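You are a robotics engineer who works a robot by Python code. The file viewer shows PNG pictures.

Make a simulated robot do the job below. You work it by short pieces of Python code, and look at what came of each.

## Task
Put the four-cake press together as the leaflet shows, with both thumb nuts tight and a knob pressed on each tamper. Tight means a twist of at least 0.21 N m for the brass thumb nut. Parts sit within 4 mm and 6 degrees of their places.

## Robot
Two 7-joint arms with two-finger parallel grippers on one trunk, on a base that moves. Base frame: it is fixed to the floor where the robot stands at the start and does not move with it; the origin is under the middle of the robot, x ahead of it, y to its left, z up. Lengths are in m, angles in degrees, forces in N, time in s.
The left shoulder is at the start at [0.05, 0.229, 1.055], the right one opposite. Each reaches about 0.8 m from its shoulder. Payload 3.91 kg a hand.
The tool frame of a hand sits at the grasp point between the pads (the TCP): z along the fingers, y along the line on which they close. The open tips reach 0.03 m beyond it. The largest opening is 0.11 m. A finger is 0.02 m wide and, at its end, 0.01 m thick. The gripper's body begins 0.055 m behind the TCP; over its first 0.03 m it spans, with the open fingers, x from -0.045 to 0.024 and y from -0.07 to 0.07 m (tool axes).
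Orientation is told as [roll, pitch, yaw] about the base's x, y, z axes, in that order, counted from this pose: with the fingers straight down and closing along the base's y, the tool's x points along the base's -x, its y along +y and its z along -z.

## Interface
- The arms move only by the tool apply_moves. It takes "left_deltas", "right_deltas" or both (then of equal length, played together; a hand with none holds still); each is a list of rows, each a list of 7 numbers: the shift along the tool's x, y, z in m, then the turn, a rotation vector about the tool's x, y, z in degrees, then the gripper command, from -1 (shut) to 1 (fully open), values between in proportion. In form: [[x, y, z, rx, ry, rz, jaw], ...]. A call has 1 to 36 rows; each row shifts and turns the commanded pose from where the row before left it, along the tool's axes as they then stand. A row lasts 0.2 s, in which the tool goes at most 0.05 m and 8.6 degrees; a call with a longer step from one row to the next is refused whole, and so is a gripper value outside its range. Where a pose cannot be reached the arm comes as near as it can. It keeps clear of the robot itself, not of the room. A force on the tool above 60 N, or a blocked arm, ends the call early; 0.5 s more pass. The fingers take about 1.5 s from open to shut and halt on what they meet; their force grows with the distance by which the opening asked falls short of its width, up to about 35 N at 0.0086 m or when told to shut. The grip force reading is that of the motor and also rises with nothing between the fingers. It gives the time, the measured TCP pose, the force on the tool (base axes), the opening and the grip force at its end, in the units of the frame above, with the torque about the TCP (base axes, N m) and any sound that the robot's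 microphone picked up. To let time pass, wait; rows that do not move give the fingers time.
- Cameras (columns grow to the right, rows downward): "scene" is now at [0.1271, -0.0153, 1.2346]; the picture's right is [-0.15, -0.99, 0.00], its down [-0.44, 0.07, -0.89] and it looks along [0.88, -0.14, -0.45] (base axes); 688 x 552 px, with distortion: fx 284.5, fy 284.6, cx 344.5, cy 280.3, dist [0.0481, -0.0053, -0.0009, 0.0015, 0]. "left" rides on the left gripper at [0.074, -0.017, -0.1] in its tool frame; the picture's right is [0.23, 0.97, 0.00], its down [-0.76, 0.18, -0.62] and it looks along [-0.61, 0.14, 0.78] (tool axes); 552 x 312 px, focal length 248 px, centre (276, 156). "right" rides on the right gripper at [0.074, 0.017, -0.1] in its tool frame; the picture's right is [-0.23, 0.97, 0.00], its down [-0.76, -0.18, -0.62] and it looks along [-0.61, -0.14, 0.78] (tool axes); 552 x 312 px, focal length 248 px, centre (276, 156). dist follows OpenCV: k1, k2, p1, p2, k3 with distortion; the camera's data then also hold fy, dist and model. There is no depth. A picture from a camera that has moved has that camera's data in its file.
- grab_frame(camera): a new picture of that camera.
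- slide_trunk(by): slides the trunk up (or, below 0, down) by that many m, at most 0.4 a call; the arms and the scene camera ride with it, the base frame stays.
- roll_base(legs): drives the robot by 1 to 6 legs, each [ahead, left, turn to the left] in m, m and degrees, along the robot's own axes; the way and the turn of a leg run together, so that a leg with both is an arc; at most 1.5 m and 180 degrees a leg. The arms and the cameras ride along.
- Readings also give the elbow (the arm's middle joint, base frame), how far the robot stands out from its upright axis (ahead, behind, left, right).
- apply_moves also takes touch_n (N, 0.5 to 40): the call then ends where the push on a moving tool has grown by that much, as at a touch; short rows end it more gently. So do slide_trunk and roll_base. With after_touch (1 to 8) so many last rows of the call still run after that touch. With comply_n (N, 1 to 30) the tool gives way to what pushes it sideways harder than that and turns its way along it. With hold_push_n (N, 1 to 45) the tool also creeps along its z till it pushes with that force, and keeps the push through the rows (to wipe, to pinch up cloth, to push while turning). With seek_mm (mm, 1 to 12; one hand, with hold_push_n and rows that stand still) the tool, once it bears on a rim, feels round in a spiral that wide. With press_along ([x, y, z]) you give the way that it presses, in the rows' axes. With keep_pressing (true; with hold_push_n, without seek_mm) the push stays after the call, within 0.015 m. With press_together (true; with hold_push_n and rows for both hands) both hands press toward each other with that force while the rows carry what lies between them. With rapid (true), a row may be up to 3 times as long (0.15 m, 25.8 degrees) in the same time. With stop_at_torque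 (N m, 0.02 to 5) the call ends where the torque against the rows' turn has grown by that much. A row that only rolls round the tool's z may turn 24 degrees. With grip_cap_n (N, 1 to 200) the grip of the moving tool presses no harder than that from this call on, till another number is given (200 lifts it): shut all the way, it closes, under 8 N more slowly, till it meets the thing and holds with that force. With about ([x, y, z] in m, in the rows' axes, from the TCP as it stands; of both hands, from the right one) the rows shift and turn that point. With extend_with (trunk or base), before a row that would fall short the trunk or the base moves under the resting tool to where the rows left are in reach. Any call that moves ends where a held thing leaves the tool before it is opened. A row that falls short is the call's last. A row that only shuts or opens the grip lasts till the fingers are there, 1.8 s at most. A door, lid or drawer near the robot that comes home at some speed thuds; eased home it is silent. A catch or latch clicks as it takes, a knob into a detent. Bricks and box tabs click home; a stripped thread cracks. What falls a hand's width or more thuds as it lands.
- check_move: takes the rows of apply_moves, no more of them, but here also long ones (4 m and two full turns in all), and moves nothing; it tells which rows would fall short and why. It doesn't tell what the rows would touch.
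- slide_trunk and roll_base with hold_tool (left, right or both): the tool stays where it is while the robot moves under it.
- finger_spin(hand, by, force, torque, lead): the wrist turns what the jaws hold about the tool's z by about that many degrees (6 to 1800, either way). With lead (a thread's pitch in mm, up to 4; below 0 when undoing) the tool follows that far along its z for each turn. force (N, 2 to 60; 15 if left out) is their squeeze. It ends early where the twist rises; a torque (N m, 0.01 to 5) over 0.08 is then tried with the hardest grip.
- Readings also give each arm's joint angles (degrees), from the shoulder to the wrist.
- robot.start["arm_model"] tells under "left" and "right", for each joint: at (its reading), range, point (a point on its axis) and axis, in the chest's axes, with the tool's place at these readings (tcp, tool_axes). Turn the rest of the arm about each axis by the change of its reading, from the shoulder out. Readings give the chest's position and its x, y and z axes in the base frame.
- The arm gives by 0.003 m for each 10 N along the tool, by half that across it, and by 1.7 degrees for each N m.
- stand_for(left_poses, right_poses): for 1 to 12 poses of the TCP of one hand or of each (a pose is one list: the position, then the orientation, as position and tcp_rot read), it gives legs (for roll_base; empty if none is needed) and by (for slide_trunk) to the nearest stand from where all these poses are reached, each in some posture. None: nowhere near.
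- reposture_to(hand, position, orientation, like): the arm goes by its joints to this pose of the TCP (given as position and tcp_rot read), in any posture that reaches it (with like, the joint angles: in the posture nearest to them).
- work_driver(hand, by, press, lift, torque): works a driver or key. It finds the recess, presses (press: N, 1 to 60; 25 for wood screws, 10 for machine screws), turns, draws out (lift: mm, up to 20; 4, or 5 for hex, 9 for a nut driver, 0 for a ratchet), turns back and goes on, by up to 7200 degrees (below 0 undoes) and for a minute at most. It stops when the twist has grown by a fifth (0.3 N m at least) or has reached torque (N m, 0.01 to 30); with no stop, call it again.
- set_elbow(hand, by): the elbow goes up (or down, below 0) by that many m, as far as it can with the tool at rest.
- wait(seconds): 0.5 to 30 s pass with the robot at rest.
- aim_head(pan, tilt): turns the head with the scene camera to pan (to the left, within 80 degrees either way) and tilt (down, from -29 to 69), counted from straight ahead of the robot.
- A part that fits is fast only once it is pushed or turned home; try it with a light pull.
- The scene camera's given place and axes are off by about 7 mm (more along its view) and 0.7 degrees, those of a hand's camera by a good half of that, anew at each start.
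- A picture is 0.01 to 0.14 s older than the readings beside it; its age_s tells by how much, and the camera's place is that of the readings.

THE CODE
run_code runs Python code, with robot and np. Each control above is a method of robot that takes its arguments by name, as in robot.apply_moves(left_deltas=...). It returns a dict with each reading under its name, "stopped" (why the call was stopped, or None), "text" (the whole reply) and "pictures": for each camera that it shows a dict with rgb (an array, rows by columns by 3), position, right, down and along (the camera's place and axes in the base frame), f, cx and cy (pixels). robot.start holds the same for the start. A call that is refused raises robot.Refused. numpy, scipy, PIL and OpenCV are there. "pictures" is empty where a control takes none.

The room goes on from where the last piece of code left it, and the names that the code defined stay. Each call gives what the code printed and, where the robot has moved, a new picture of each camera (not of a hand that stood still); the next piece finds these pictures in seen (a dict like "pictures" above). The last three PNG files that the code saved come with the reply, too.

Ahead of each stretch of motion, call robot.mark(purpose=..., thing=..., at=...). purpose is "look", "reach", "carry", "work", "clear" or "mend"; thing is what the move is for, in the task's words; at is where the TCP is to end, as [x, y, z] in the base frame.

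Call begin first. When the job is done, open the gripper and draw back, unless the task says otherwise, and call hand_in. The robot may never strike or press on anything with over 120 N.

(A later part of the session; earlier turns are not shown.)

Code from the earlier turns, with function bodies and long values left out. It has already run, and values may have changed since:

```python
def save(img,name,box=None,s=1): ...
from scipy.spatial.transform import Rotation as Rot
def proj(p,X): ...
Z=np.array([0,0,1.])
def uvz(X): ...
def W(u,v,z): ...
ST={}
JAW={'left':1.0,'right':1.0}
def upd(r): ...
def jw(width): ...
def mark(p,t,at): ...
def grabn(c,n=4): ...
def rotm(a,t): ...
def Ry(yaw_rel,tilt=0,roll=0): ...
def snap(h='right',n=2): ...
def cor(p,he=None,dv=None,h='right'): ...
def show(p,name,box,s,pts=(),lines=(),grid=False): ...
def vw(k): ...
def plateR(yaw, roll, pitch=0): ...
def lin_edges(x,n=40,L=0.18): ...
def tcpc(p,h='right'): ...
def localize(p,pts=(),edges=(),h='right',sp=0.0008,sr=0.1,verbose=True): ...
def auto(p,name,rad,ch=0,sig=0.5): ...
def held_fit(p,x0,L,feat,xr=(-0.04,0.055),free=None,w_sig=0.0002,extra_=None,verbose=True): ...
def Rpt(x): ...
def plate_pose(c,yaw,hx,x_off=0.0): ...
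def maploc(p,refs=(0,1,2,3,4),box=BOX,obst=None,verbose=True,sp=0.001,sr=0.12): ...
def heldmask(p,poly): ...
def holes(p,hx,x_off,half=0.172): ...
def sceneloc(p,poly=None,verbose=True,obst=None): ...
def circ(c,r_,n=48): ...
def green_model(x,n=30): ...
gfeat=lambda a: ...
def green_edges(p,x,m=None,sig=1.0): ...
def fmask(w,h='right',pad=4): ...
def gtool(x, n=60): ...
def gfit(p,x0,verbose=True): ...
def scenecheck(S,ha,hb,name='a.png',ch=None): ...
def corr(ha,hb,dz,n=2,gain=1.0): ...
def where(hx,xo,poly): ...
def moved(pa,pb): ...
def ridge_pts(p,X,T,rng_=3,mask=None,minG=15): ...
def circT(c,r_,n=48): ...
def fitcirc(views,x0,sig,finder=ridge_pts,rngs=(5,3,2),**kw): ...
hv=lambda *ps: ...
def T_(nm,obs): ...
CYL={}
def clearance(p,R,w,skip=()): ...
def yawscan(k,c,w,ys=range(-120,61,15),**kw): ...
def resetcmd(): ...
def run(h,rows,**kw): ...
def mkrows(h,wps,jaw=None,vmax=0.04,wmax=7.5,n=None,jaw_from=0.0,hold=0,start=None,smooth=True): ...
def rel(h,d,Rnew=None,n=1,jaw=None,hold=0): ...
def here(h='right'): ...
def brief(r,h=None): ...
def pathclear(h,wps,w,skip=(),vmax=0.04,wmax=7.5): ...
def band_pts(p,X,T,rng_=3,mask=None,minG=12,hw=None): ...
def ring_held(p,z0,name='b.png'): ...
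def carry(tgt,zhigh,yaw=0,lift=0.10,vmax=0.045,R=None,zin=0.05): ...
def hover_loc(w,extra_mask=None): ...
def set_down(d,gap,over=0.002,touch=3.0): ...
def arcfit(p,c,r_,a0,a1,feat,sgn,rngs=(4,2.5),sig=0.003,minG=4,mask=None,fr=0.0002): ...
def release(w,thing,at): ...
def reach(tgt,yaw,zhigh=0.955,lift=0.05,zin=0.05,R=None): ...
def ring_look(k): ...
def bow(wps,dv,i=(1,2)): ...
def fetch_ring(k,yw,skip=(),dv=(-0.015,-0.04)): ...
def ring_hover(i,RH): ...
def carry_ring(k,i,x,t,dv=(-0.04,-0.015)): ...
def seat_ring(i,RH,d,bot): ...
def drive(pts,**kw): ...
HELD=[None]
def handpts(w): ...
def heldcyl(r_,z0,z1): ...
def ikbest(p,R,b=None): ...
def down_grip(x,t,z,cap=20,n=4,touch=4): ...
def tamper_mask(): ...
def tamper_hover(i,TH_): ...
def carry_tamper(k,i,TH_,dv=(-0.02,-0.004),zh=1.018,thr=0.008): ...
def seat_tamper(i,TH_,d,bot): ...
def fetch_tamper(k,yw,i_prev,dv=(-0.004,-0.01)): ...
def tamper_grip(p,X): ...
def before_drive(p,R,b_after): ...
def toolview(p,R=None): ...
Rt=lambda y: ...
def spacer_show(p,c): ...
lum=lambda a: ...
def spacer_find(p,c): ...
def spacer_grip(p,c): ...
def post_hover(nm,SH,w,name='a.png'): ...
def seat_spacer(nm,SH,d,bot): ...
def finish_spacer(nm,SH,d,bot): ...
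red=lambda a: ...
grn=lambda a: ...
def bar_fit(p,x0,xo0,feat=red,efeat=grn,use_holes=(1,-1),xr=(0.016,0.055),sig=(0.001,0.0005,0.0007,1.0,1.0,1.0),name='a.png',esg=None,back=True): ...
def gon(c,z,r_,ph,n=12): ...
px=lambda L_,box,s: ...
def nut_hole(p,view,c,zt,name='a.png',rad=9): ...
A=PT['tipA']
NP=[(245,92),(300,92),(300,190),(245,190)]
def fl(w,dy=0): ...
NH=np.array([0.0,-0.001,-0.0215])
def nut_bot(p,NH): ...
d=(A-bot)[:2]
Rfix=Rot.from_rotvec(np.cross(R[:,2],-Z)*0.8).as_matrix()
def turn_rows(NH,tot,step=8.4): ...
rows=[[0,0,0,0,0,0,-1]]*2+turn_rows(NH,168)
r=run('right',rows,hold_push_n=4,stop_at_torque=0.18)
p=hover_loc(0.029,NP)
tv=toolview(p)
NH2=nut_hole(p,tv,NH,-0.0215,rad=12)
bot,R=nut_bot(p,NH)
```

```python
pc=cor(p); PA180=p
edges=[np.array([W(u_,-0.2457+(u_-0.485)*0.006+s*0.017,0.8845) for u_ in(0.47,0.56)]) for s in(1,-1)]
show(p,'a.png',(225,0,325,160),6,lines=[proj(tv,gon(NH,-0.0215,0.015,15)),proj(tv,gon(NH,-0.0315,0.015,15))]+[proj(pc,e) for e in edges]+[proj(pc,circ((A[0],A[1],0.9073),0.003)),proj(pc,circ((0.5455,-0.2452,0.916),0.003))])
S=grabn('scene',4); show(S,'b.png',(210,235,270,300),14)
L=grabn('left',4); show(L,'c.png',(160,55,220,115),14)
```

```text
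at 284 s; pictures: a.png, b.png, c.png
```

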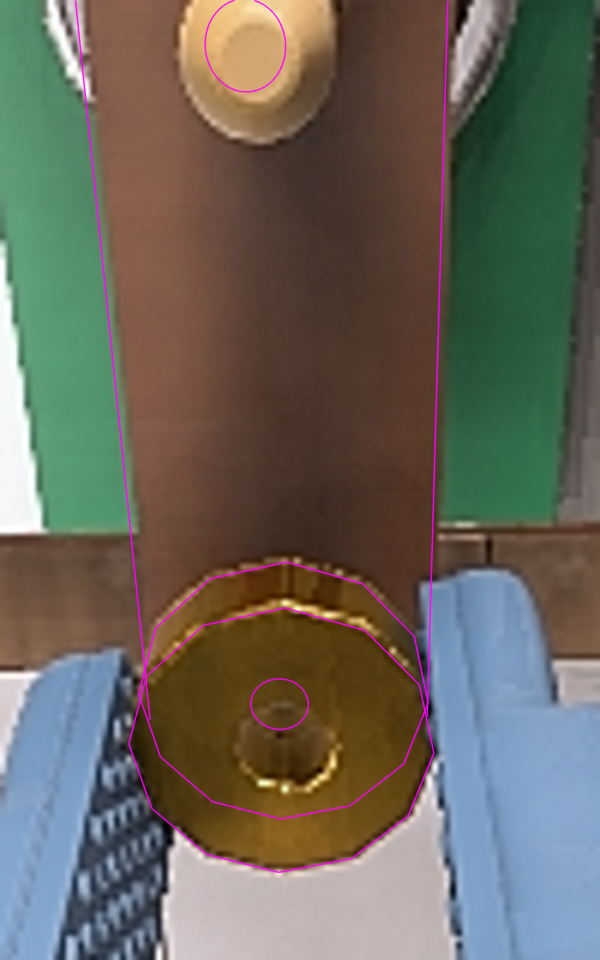

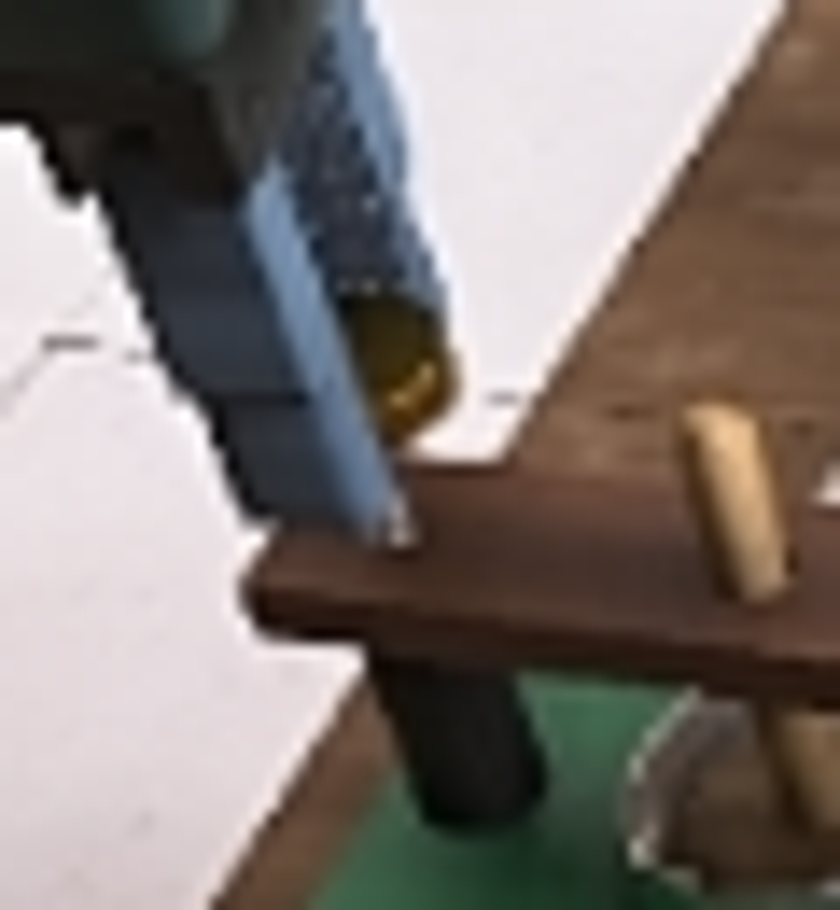

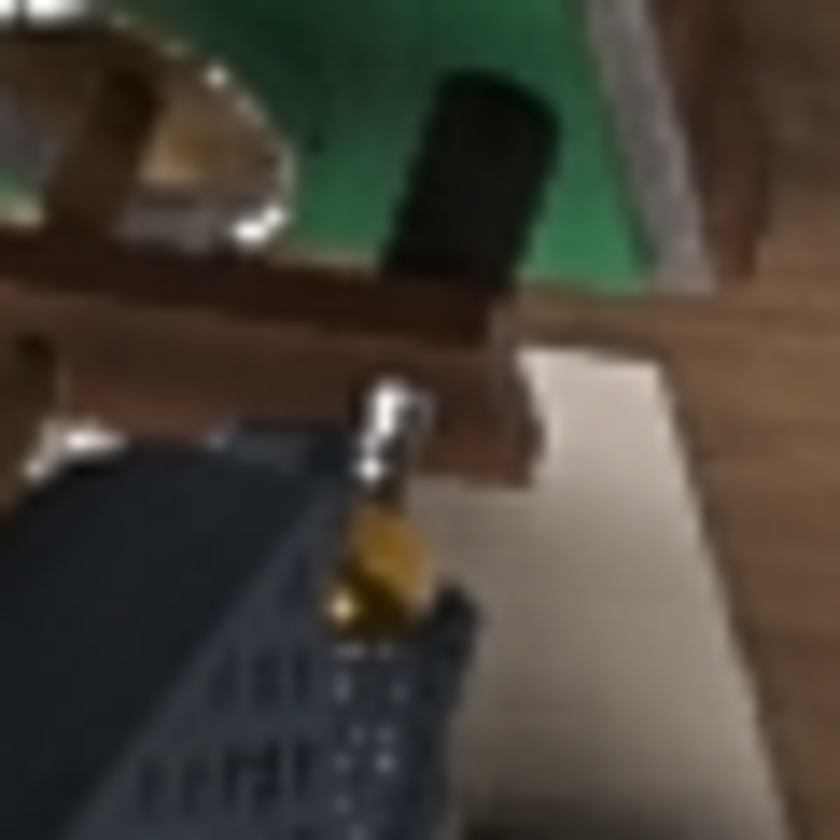

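```python
r=run('right',[[0,0,-0.0013,0,0,0,-1]]*2+[[0,0,0,0,0,0,-1]]*3); brief(r,'right')
p=hover_loc(0.029,NP)
```

```text
t 285.1 right uvz [ 0.4846 -0.2456  0.9413] rot [0.0, -0.2, -147.6] F [-0.2, 1.0, -0.7] T [-0.03, 0.0, -0.02] w 0.0291 g 34.8 q [77, 9, -66, 44, -114, 95, 154] elb [ 0.77 -0.34  1.11]
maploc n 63 rms mm 0.12 dv [ 0.94 -0.65 -0.  ] [0.01 0.01 0.02] sd [0.42 0.38 0.58] tcp [ 0.4861 -0.2461  0.9403]
at 285 s; pictures: scene
```

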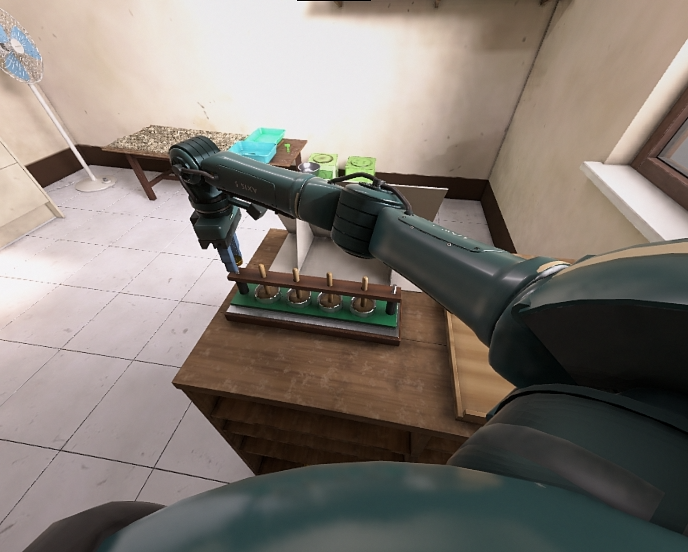

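```python
r=run('right',[[0,0,0,0,0,0,-1]]*3,hold_push_n=8,seek_mm=3); brief(r,'right')
p=hover_loc(0.029,NP); bot,R=nut_bot(p,NH); print(bot,(bot-A)*1000,np.degrees(uvz(R[:,2])[:2]))
pc=cor(p); tv=toolview(p)
show(p,'a.png',(235,80,315,160),10,lines=[proj(tv,gon(NH,-0.0215,0.015,15)),proj(pc,circ((A[0],A[1],0.9073),0.003))])
```

```text
t 293.0 right uvz [ 0.4817 -0.2449  0.9236] rot [0.3, -0.4, -147.6] F [-1.7, -1.3, 0.5] T [-0.02, 0.0, 0.0] w 0.0291 g 35.3 q [76, 8, -67, 41, -115, 93, 153] elb [ 0.77 -0.34  1.11]
  > the right tool went since the first touch: [-0.003, -0.0014, -0.0167]
  > stopped in row 3 (right hand): it sank and bears again, or is held from two sides; the commanded pose is now the measured one
maploc n 55 rms mm 0.11 dv [ 0.44  0.17 -0.34] [0.06 0.03 0.01] sd [0.38 0.39 0.63] tcp [ 0.4828 -0.2464  0.9228]
[ 0.4824 -0.2456  0.8913] [ -2.3838   0.0638 -15.9681] [-0.2051 -0.2946]
at 293 s; pictures: scene, right, a.png
```

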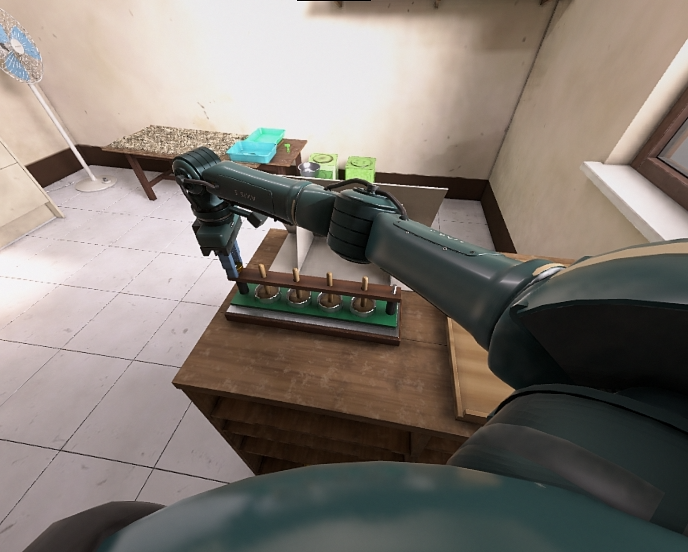

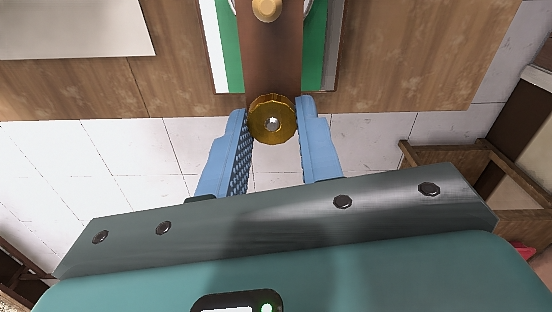

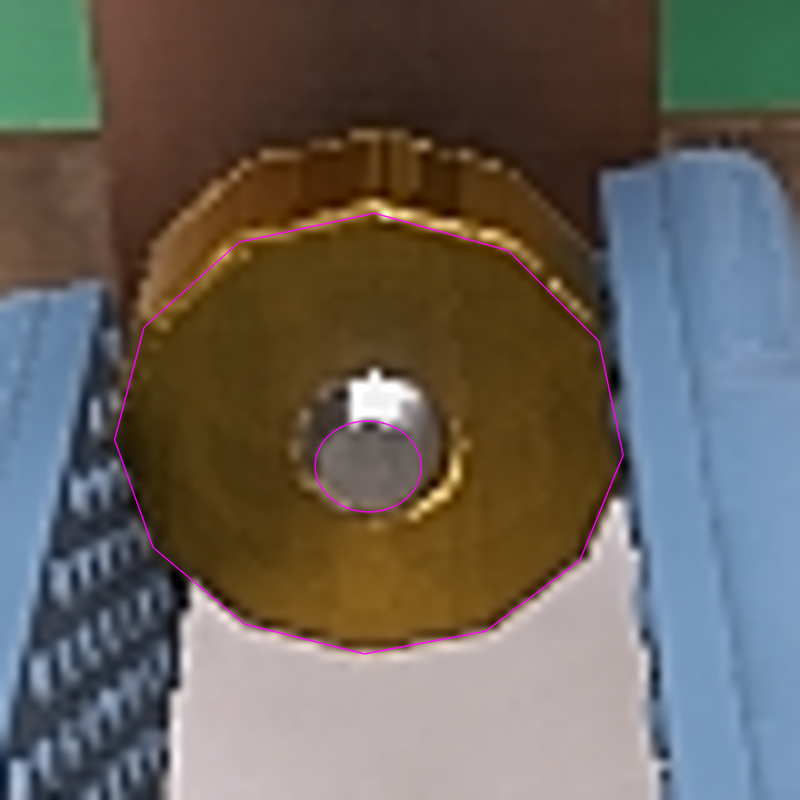

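```python
resetcmd(); PA_on=p
rows=rel('right',(0,0,0),n=1,jaw=jw(0.040))
r=run('right',rows)
rows=rel('right',(0.0021,0.0008,0.0015),Rnew=rotm(Z,np.radians(8)),n=1)+[[0,0,0,0,0,-160/7,JAW['right']]]*7
r=run('right',rows); brief(r,'right')
p=hover_loc(0.040,NP); pc=cor(p); t,R=tcpc(p); print((uvz(t)-A)*1000,np.degrees(uvz(R[:,2])[:2]))
zb=0.8913
show(p,'a.png',(235,70,315,160),10,lines=[proj(pc,gon(A,zb+0.014,0.0146,15+12)),proj(pc,circ((A[0],A[1],0.9073),0.003))])
show(p,'b.png',(235,70,315,160),10)
```

```text
t 295.6 right uvz [ 0.4834 -0.2435  0.925 ] rot [-0.4, 0.2, 20.7] F [-0.6, 0.6, -0.7] T [-0.02, 0.01, 0.0] w 0.0397 g 0.0 q [80, 10, -78, 42, -104, 89, -14] elb [ 0.77 -0.33  1.12]
maploc n 92 rms mm 0.39 dv [ 0.52  0.06 -0.83] [ 0.   -0.14  0.05] sd [0.4  0.34 0.43] tcp [ 0.4834 -0.2449  0.9235]
[-1.4007  0.826  16.1764] [-0.1381 -0.4929]
at 296 s; pictures: scene, right, a.png, b.png
```

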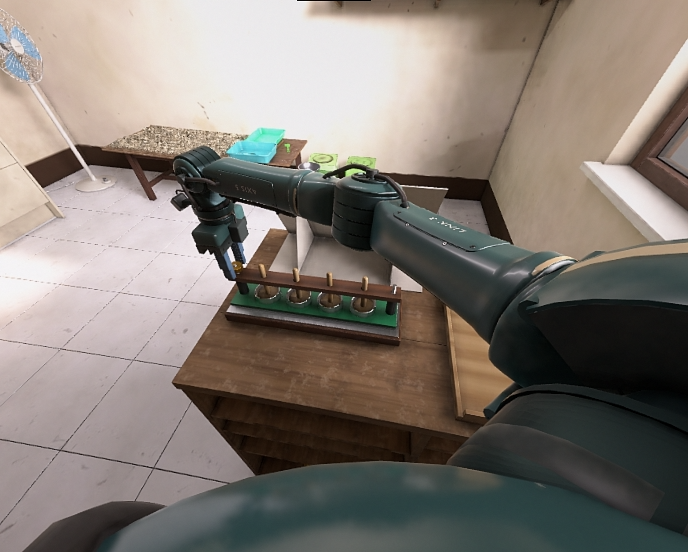

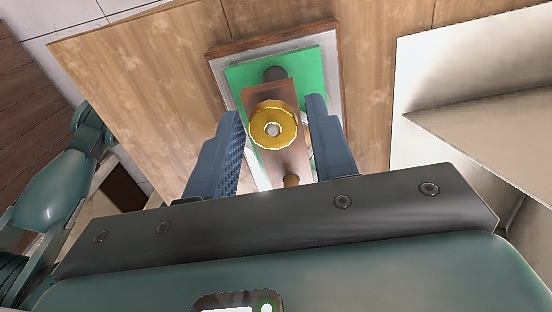

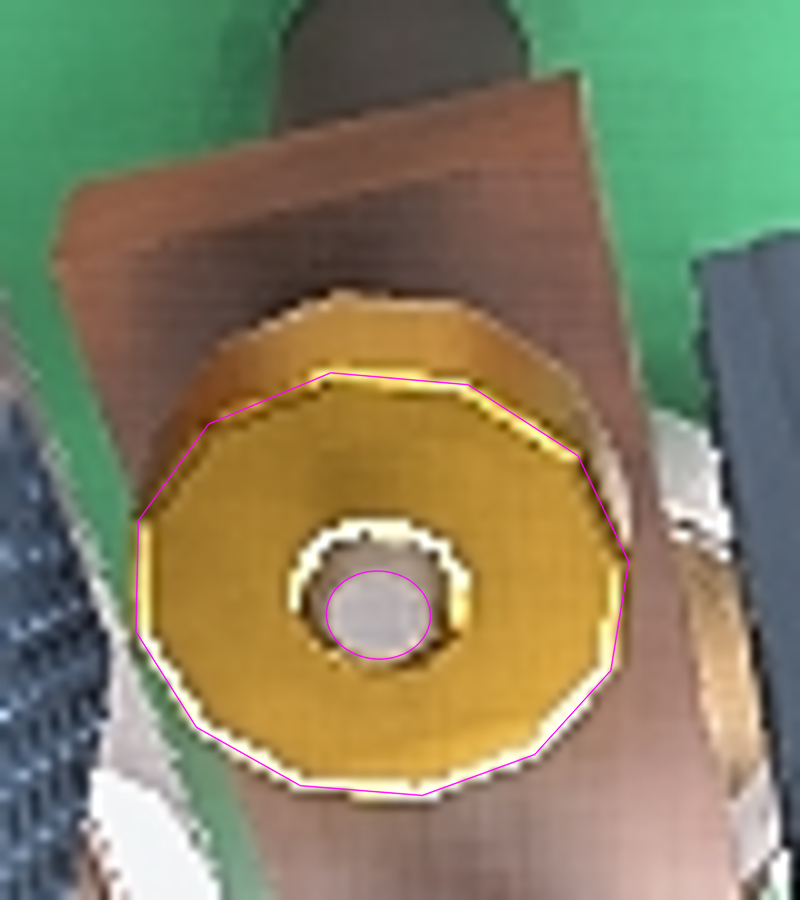

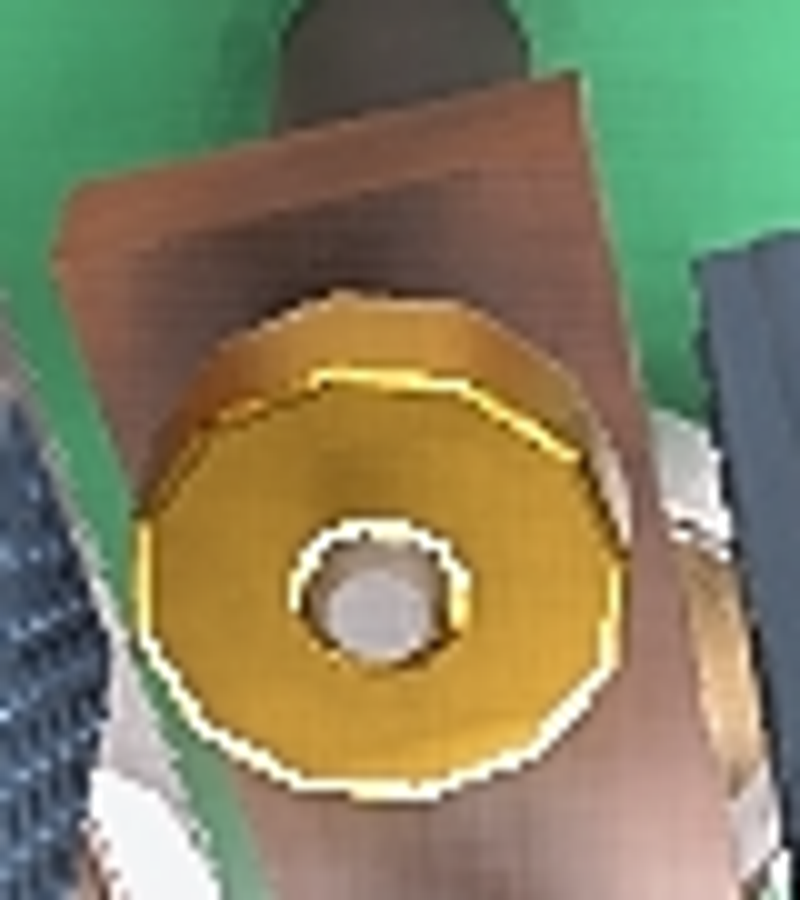

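```python
PA0=p
Rfix=Rot.from_rotvec(np.cross(R[:,2],-Z)*0.8).as_matrix()
r=run('right',rel('right',(0.0012,-0.0007,0.0003),Rnew=Rfix,n=1)); brief(r,'right')
r=upd(robot.finger_spin(hand='right',by=720,force=15,torque=0.3,lead=1.25)); resetcmd(); brief(r,'right')
JAW['right']=jw(ST['right_grip_width'])
p=hover_loc(ST['right_grip_width'],NP); pc=cor(p); t,R=tcpc(p); print((uvz(t)-A)*1000,np.degrees(uvz(R[:,2])[:2]))
show(p,'a.png',(235,70,315,160),10,lines=[proj(pc,circ((A[0],A[1],0.9053-0.0025),0.0146)),proj(pc,circ((A[0],A[1],0.9073),0.003))])
```

```text
t 296.1 right uvz [ 0.4852 -0.2449  0.9246] rot [-0.1, 0.3, 20.5] F [0.3, 0.5, 0.3] T [0.01, -0.02, 0.02] w 0.0397 g 0.0 q [80, 10, -78, 43, -104, 89, -13] elb [ 0.77 -0.33  1.12]
t 343.5 right uvz [ 0.484  -0.2453  0.9215] rot [-0.5, -0.4, 20.0] F [0.1, -0.2, -0.9] T [0.01, -0.02, -0.01] w 0.0446 g 0.1 q [82, 10, -85, 41, -97, 87, -13] elb [ 0.77 -0.33  1.13]
  > fingers rolled: 720.0
  > strokes: 6
maploc n 90 rms mm 0.39 dv [ 0.83  0.38 -1.09] [ 0.02 -0.06  0.03] sd [0.35 0.34 0.41] tcp [ 0.4849 -0.2454  0.9208]
[ 0.1225  0.3153 13.4818] [ 0.4889 -0.6428]
at 344 s; pictures: scene, right, a.png
```

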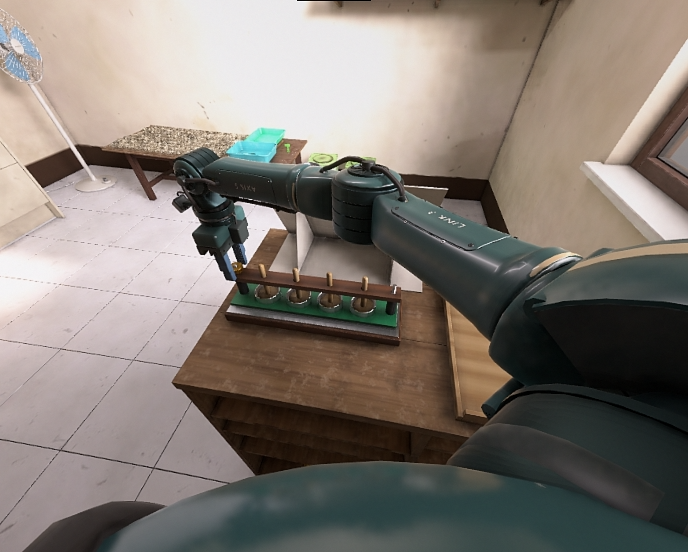

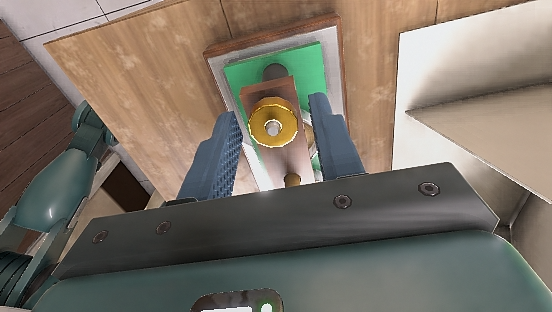

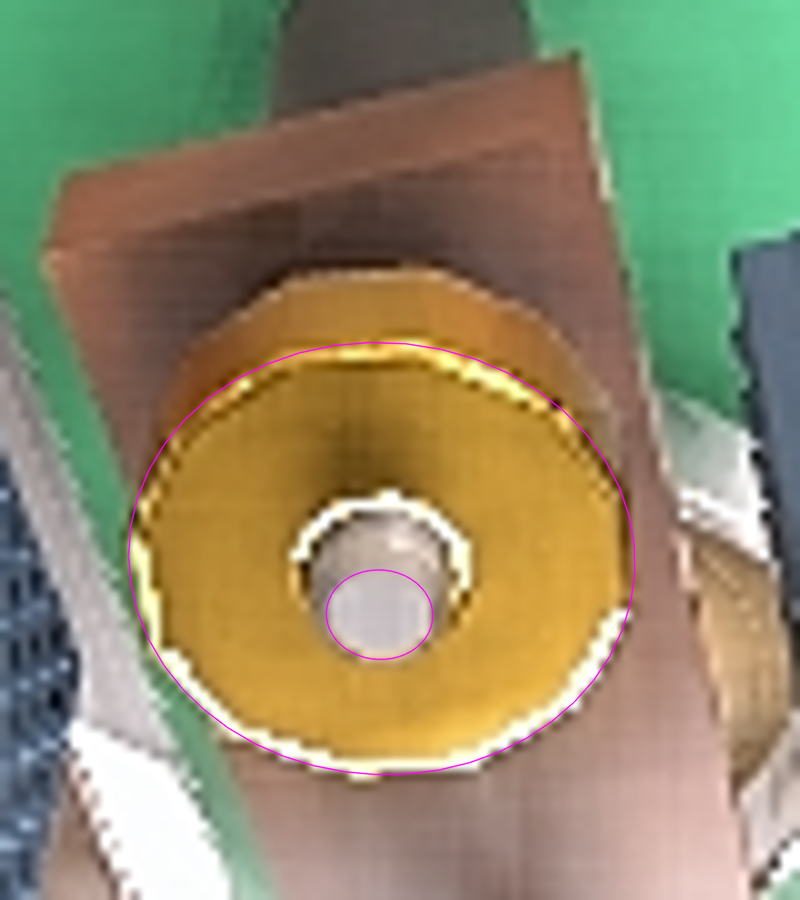

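```python
r=upd(robot.finger_spin(hand='right',by=1800,force=15,torque=0.3,lead=1.25)); resetcmd(); brief(r,'right')
JAW['right']=jw(ST['right_grip_width'])
p=hover_loc(ST['right_grip_width'],NP); pc=cor(p); t,R=tcpc(p); print((uvz(t)-A)*1000,np.degrees(uvz(R[:,2])[:2]))
show(p,'a.png',(235,70,315,160),10,lines=[proj(pc,circ((A[0],A[1],0.8985),0.0146)),proj(pc,circ((A[0],A[1],0.9073),0.003))])
S=grabn('scene',4); show(S,'b.png',(210,235,270,300),14)
L=grabn('left',4); show(L,'c.png',(160,55,220,115),14)
```

```text
t 402.5 right uvz [ 0.4851 -0.2457  0.9195] rot [0.3, -1.1, -70.2] F [0.3, -0.7, 0.3] T [-0.02, 0.05, 0.05] w 0.0421 g 0.1 q [83, 10, -87, 41, -95, 86, 76] elb [ 0.77 -0.33  1.14]
  > fingers rolled: 810.0
  > strokes: 7
maploc n 56 rms mm 0.23 dv [ 0.58 -0.5  -0.19] [-0.05  0.06  0.02] sd [0.44 0.54 0.7 ] tcp [ 0.485  -0.2453  0.9196]
[ 0.1894  0.3866 12.3323] [ 0.223  -1.0146]
at 403 s; pictures: scene, right, a.png, b.png, c.png
```

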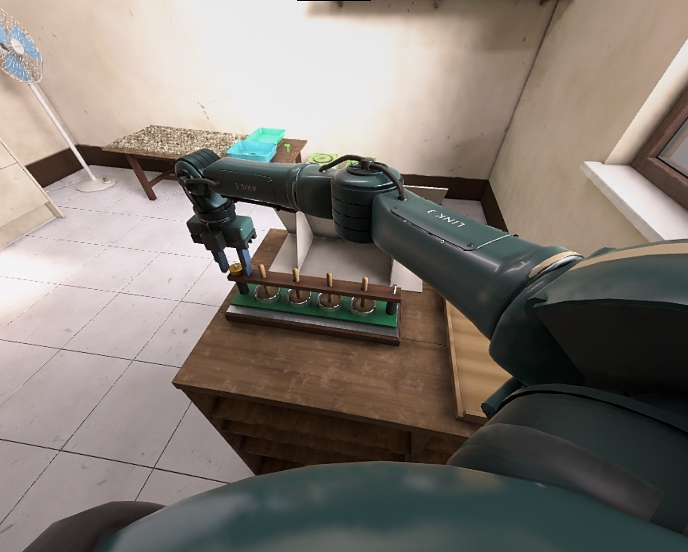

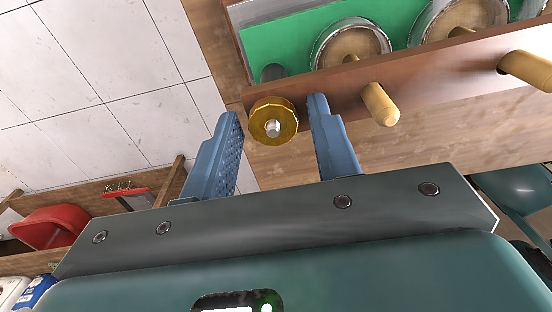

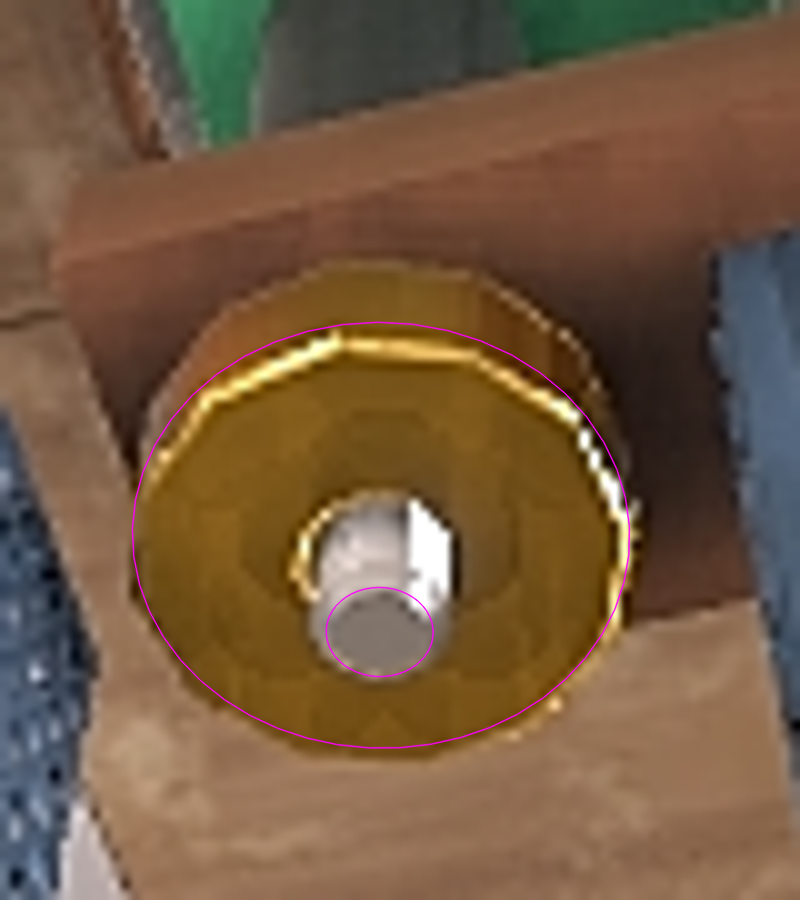

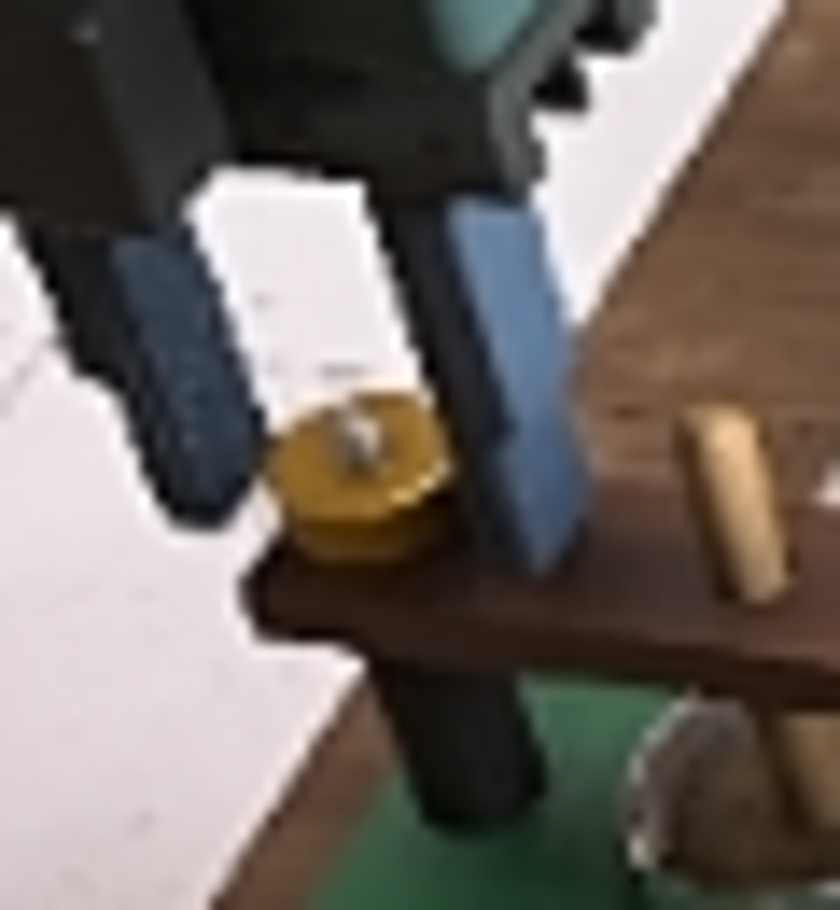

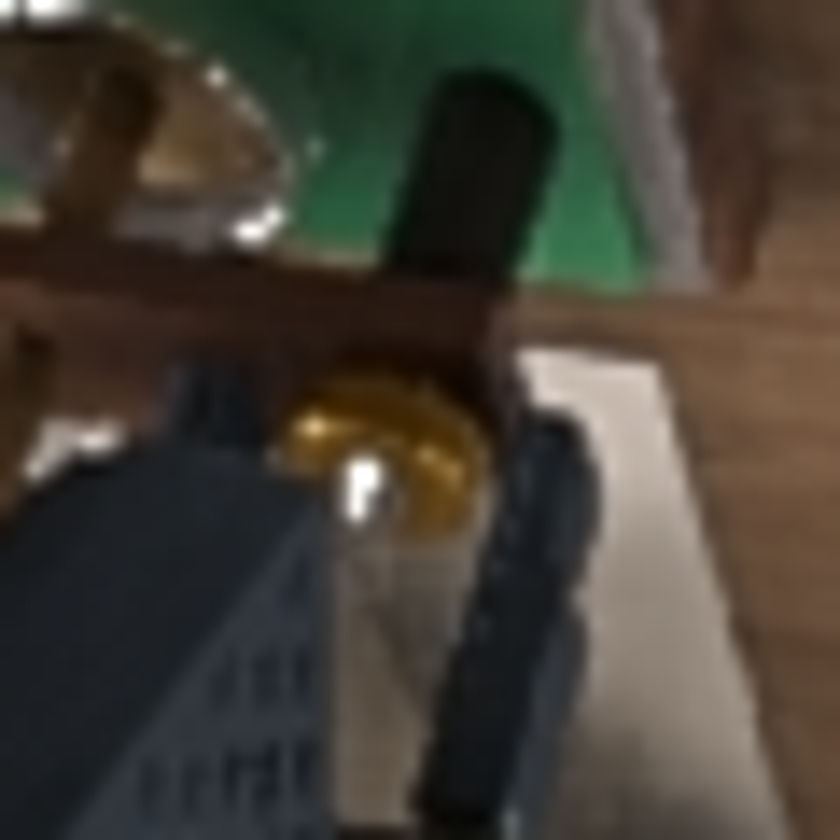

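```python
print(r['stopped'], [k for k in r if not k.startswith(('left_','right_'))])
Rfix=Rot.from_rotvec(np.cross(R[:,2],-Z)*0.9).as_matrix()
r=run('right',rel('right',(0,-0.0003,-0.0005),Rnew=Rfix,n=1))
r=upd(robot.finger_spin(hand='right',by=900,force=15,torque=0.3,lead=1.25)); resetcmd(); brief(r,'right'); print(r['stopped'])
JAW['right']=jw(ST['right_grip_width'])
p=hover_loc(ST['right_grip_width'],NP); pc=cor(p); t,R=tcpc(p); print((uvz(t)-A)*1000,np.degrees(uvz(R[:,2])[:2]))
show(p,'a.png',(235,70,315,160),10,lines=[proj(pc,circ((A[0],A[1],0.8985),0.0146)),proj(pc,circ((A[0],A[1],0.9073),0.003))])
S=grabn('scene',4); show(S,'b.png',(210,235,270,300),14)
```

```text
None ['stopped', 'text', 't', 'trunk travel left (down, up)', 'robot x, y, heading', 'stands out', 'chest position', 'chest axes', 'head pan, tilt', 'fingers rolled', 'strokes', 'pictures']
t 467.9 right uvz [ 0.4837 -0.246   0.9175] rot [-0.2, -0.6, -69.2] F [-0.3, -0.1, 0.0] T [0.03, -0.03, -0.03] w 0.043 g 0.1 q [83, 10, -88, 42, -94, 85, 76] elb [ 0.77 -0.33  1.14]
  > fingers rolled: 900.0
  > strokes: 6
None
maploc n 41 rms mm 0.24 dv [ 0.54 -0.31 -0.19] [-0.02  0.02  0.  ] sd [0.46 0.51 0.69] tcp [ 0.4851 -0.2462  0.9175]
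[ 0.2472 -0.4671 10.2373] [-0.0958 -0.6181]
at 468 s; pictures: scene, a.png, b.png
```

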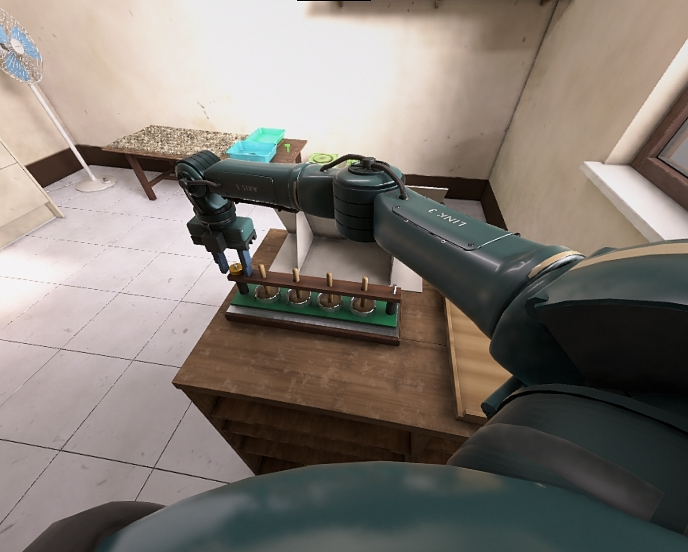

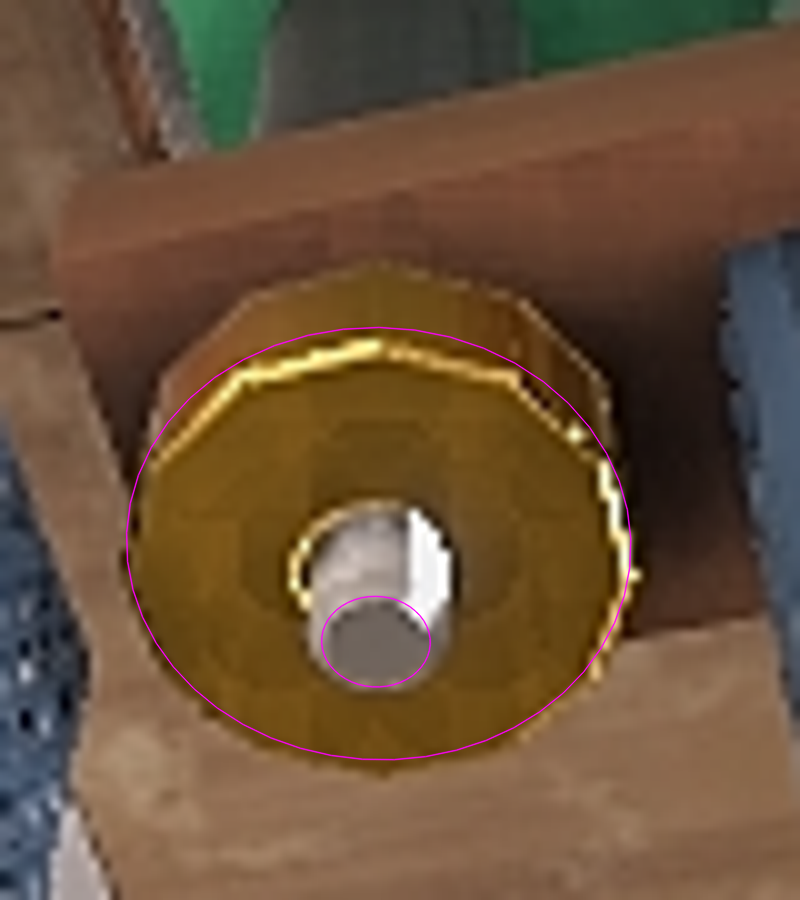

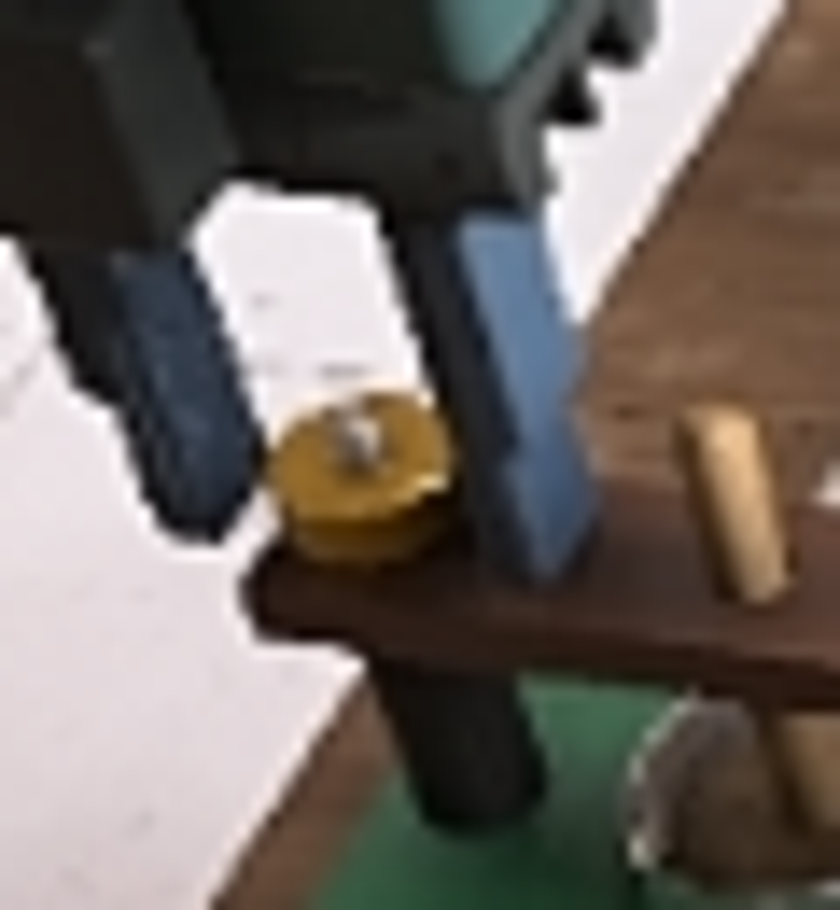

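```python
print(r['text'][-500:])
PA3=p
r=run('right',[[0,0,0,0,0,0,-1]],grip_cap_n=15); brief(r,'right')
pa=snap()
r=run('right',[[0,0,0,0,0,0.8,-1]]*16+[[0,0,0,0,0,0,-1]]*2,stop_at_torque=0.27); brief(r,'right')
pb=snap()
save(np.hstack([show(pa,None,(235,80,315,160),8),show(pb,None,(235,80,315,160),8)]),'a.png')
```

```text
_ft_torque: [0.03, -0.03, -0.03]
right_grip_width: 0.043
right_grasp_force: 0.1
right_joint angles: [82.8, 10.1, -88.5, 41.8, -94.2, 85.0, 76.4]
right_elbow: [0.8389, -0.0422, 1.1363]
trunk travel left (down, up): [-0.394, 0.109]
robot x, y, heading: [1.0491, -0.4293, 155.2]
stands out: [0.682, 0.295, 0.394, 0.325]
chest position: [1.0511, -0.4298, 1.1732]
chest axes: [[-0.9088, 0.4171, 0.0], [-0.4171, -0.9088, 0.0], [0.0, 0.0, 1.0]]
head pan, tilt: [-34.9, 45.1]
fingers rolled: 900.0
strokes: 6
t 469.1 right uvz [ 0.4837 -0.2462  0.9175] rot [-0.1, -0.6, -69.2] F [-0.8, 0.4, 0.2] T [-0.01, -0.01, 0.03] w 0.0283 g 13.1 q [83, 10, -88, 42, -94, 85, 76] elb [ 0.77 -0.33  1.14]
t 472.5 right uvz [ 0.4837 -0.246   0.9175] rot [0.0, -0.7, -77.2] F [-0.4, 0.0, -1.2] T [-0.03, -0.02, 0.05] w 0.0275 g 13.7 q [83, 10, -88, 42, -94, 85, 84] elb [ 0.77 -0.33  1.14]
  > stopped in row 11 (right hand): the torque grew by the amount asked; the commanded pose is now the measured one
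at 472 s; pictures: scene, right, a.png
```

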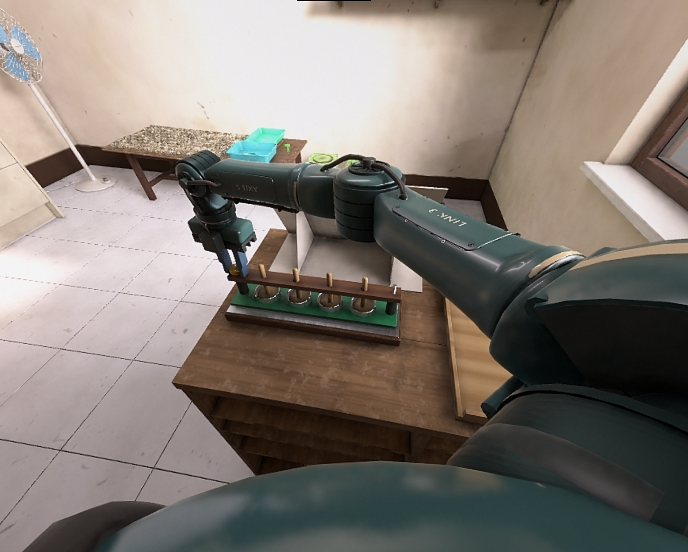

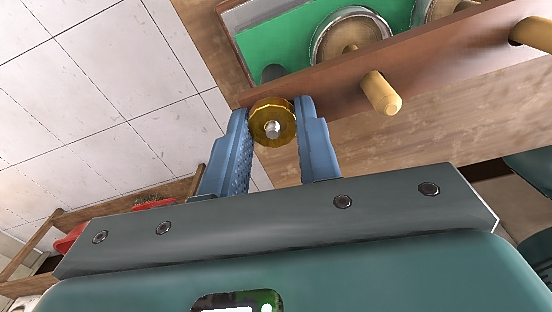

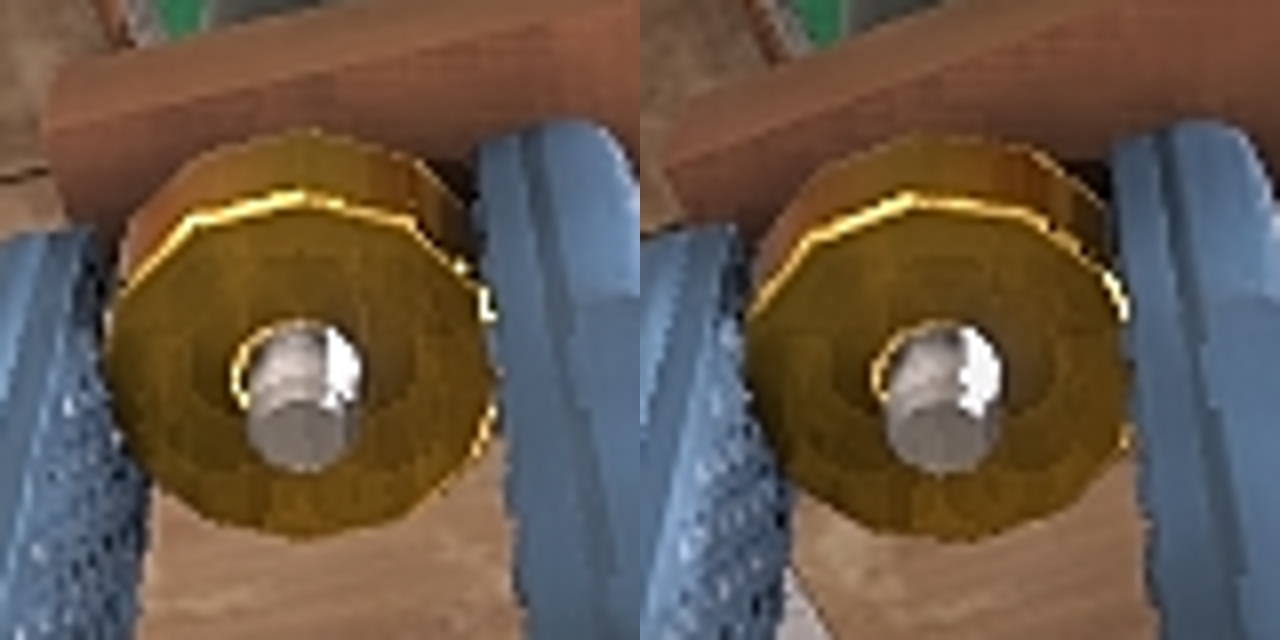

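```python
resetcmd()
r=run('right',[[0,0,0,0,0,0,-1]],grip_cap_n=24); brief(r,'right')
r=run('right',[[0,0,0,0,0,0.4,-1]]*7+[[0,0,0,0,0,0,-1]]*2,stop_at_torque=0.45); brief(r,'right')
T=[r['right_ft_torque'][2]]
for i in range(2): T.append(upd(robot.wait(0.5))['right_ft_torque'][2])
print(T)
pc_=snap()
save(np.hstack([show(pb,None,(235,80,315,160),8),show(pc_,None,(235,80,315,160),8)]),'a.png')
```

```text
t 472.9 right uvz [ 0.4836 -0.246   0.9175] rot [0.0, -0.7, -77.1] F [-1.3, 1.0, 0.0] T [-0.05, -0.02, 0.02] w 0.0274 g 20.2 q [83, 10, -88, 42, -94, 85, 84] elb [ 0.77 -0.33  1.14]
t 475.6 right uvz [ 0.4835 -0.2465  0.9175] rot [0.0, -0.8, -79.1] F [-0.5, 1.4, -0.4] T [-0.01, 0.02, 0.42] w 0.0274 g 22.0 q [83, 10, -88, 42, -94, 85, 86] elb [ 0.77 -0.33  1.14]
Traceback (most recent call last):
  File "code131", line 6, in <module>
    for i in range(2): T.append(upd(robot.wait(0.5))['right_ft_torque'][2])
                                    ~~~~~~~~~~^^^^^
TypeError: Robot.__getattr__.<locals>.call() takes 0 positional arguments but 1 was given
at 476 s; pictures: scene
```

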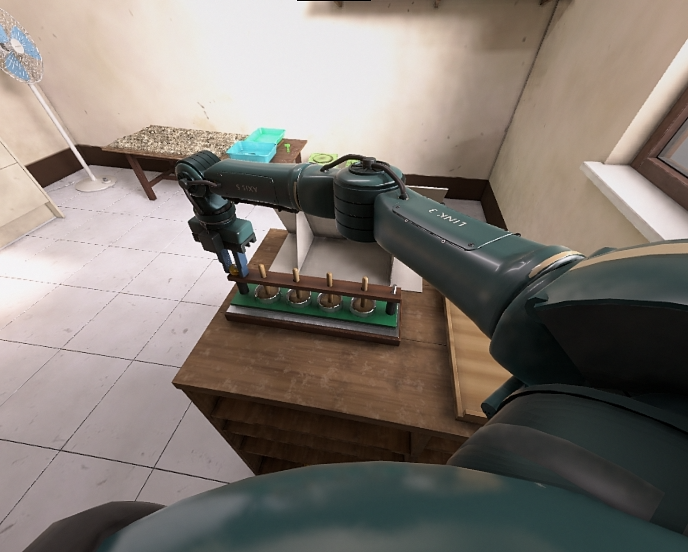

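```python
pc_=snap()
r=release(0.042,'thumb nut',W(A[0],A[1],0.97)); brief(r,'right')
CYL['nA']=[(A[0],A[1],0.015,0.900)]
n1=np.array([1.481,0.023,0.801])
cands=[]
for k,v in list(globals().items()):
    if isinstance(v,dict) and 'rgb' in v and v['rgb'].shape[0]==312 and 'position' in v:
        try:
            q=cor(v); X=W(*n1); dd=(X-q['position']); 
            if dd@q['along']>0:
                uv=proj(q,X)[0]
                if 0<uv[0]<552 and 0<uv[1]<312: cands.append((round(np.linalg.norm(dd),3),k,uv.round(),uvz(q['position']).round(3)))
        except Exception as e: pass
for c in sorted(cands,key=lambda c:c[0])[:10]: print(c)
save(np.hstack([show(pb,None,(235,80,315,160),8),show(pc_,None,(235,80,315,160),8)]),'a.png')
```

```text
t 476.2 right uvz [ 0.4837 -0.2463  0.9175] rot [0.0, -0.7, -79.6] F [0.3, 0.4, 0.4] T [0.02, -0.01, 0.02] w 0.0416 g 0.1 q [83, 10, -88, 42, -94, 85, 87] elb [ 0.77 -0.33  1.14]
(np.float64(0.247), 'PS_t1', array([329.,  42.]), array([1.45 , 0.028, 1.046]))
(np.float64(0.406), 'p5', array([531.,  67.]), array([ 1.19 , -0.023,  1.081]))
(np.float64(0.408), 'P5', array([528.,  67.]), array([ 1.192, -0.022,  1.086]))
(np.float64(0.477), 'PN1', array([366., 309.]), array([1.032, 0.011, 0.96 ]))
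(np.float64(0.6), 'pt', array([517., 297.]), array([ 0.934, -0.147,  0.978]))
(np.float64(0.618), 'PS_t2', array([495., 266.]), array([ 0.932, -0.148,  1.029]))
(np.float64(0.755), 'p12', array([528., 180.]), array([ 0.83 , -0.235,  1.084]))
(np.float64(0.756), 'P12', array([528., 181.]), array([ 0.831, -0.234,  1.09 ]))
(np.float64(0.772), 'p3', array([458., 304.]), array([ 0.794, -0.237,  1.039]))
(np.float64(0.973), 'p13', array([413., 309.]), array([ 0.581, -0.254,  1.046]))
at 476 s; pictures: scene, right, a.png
```

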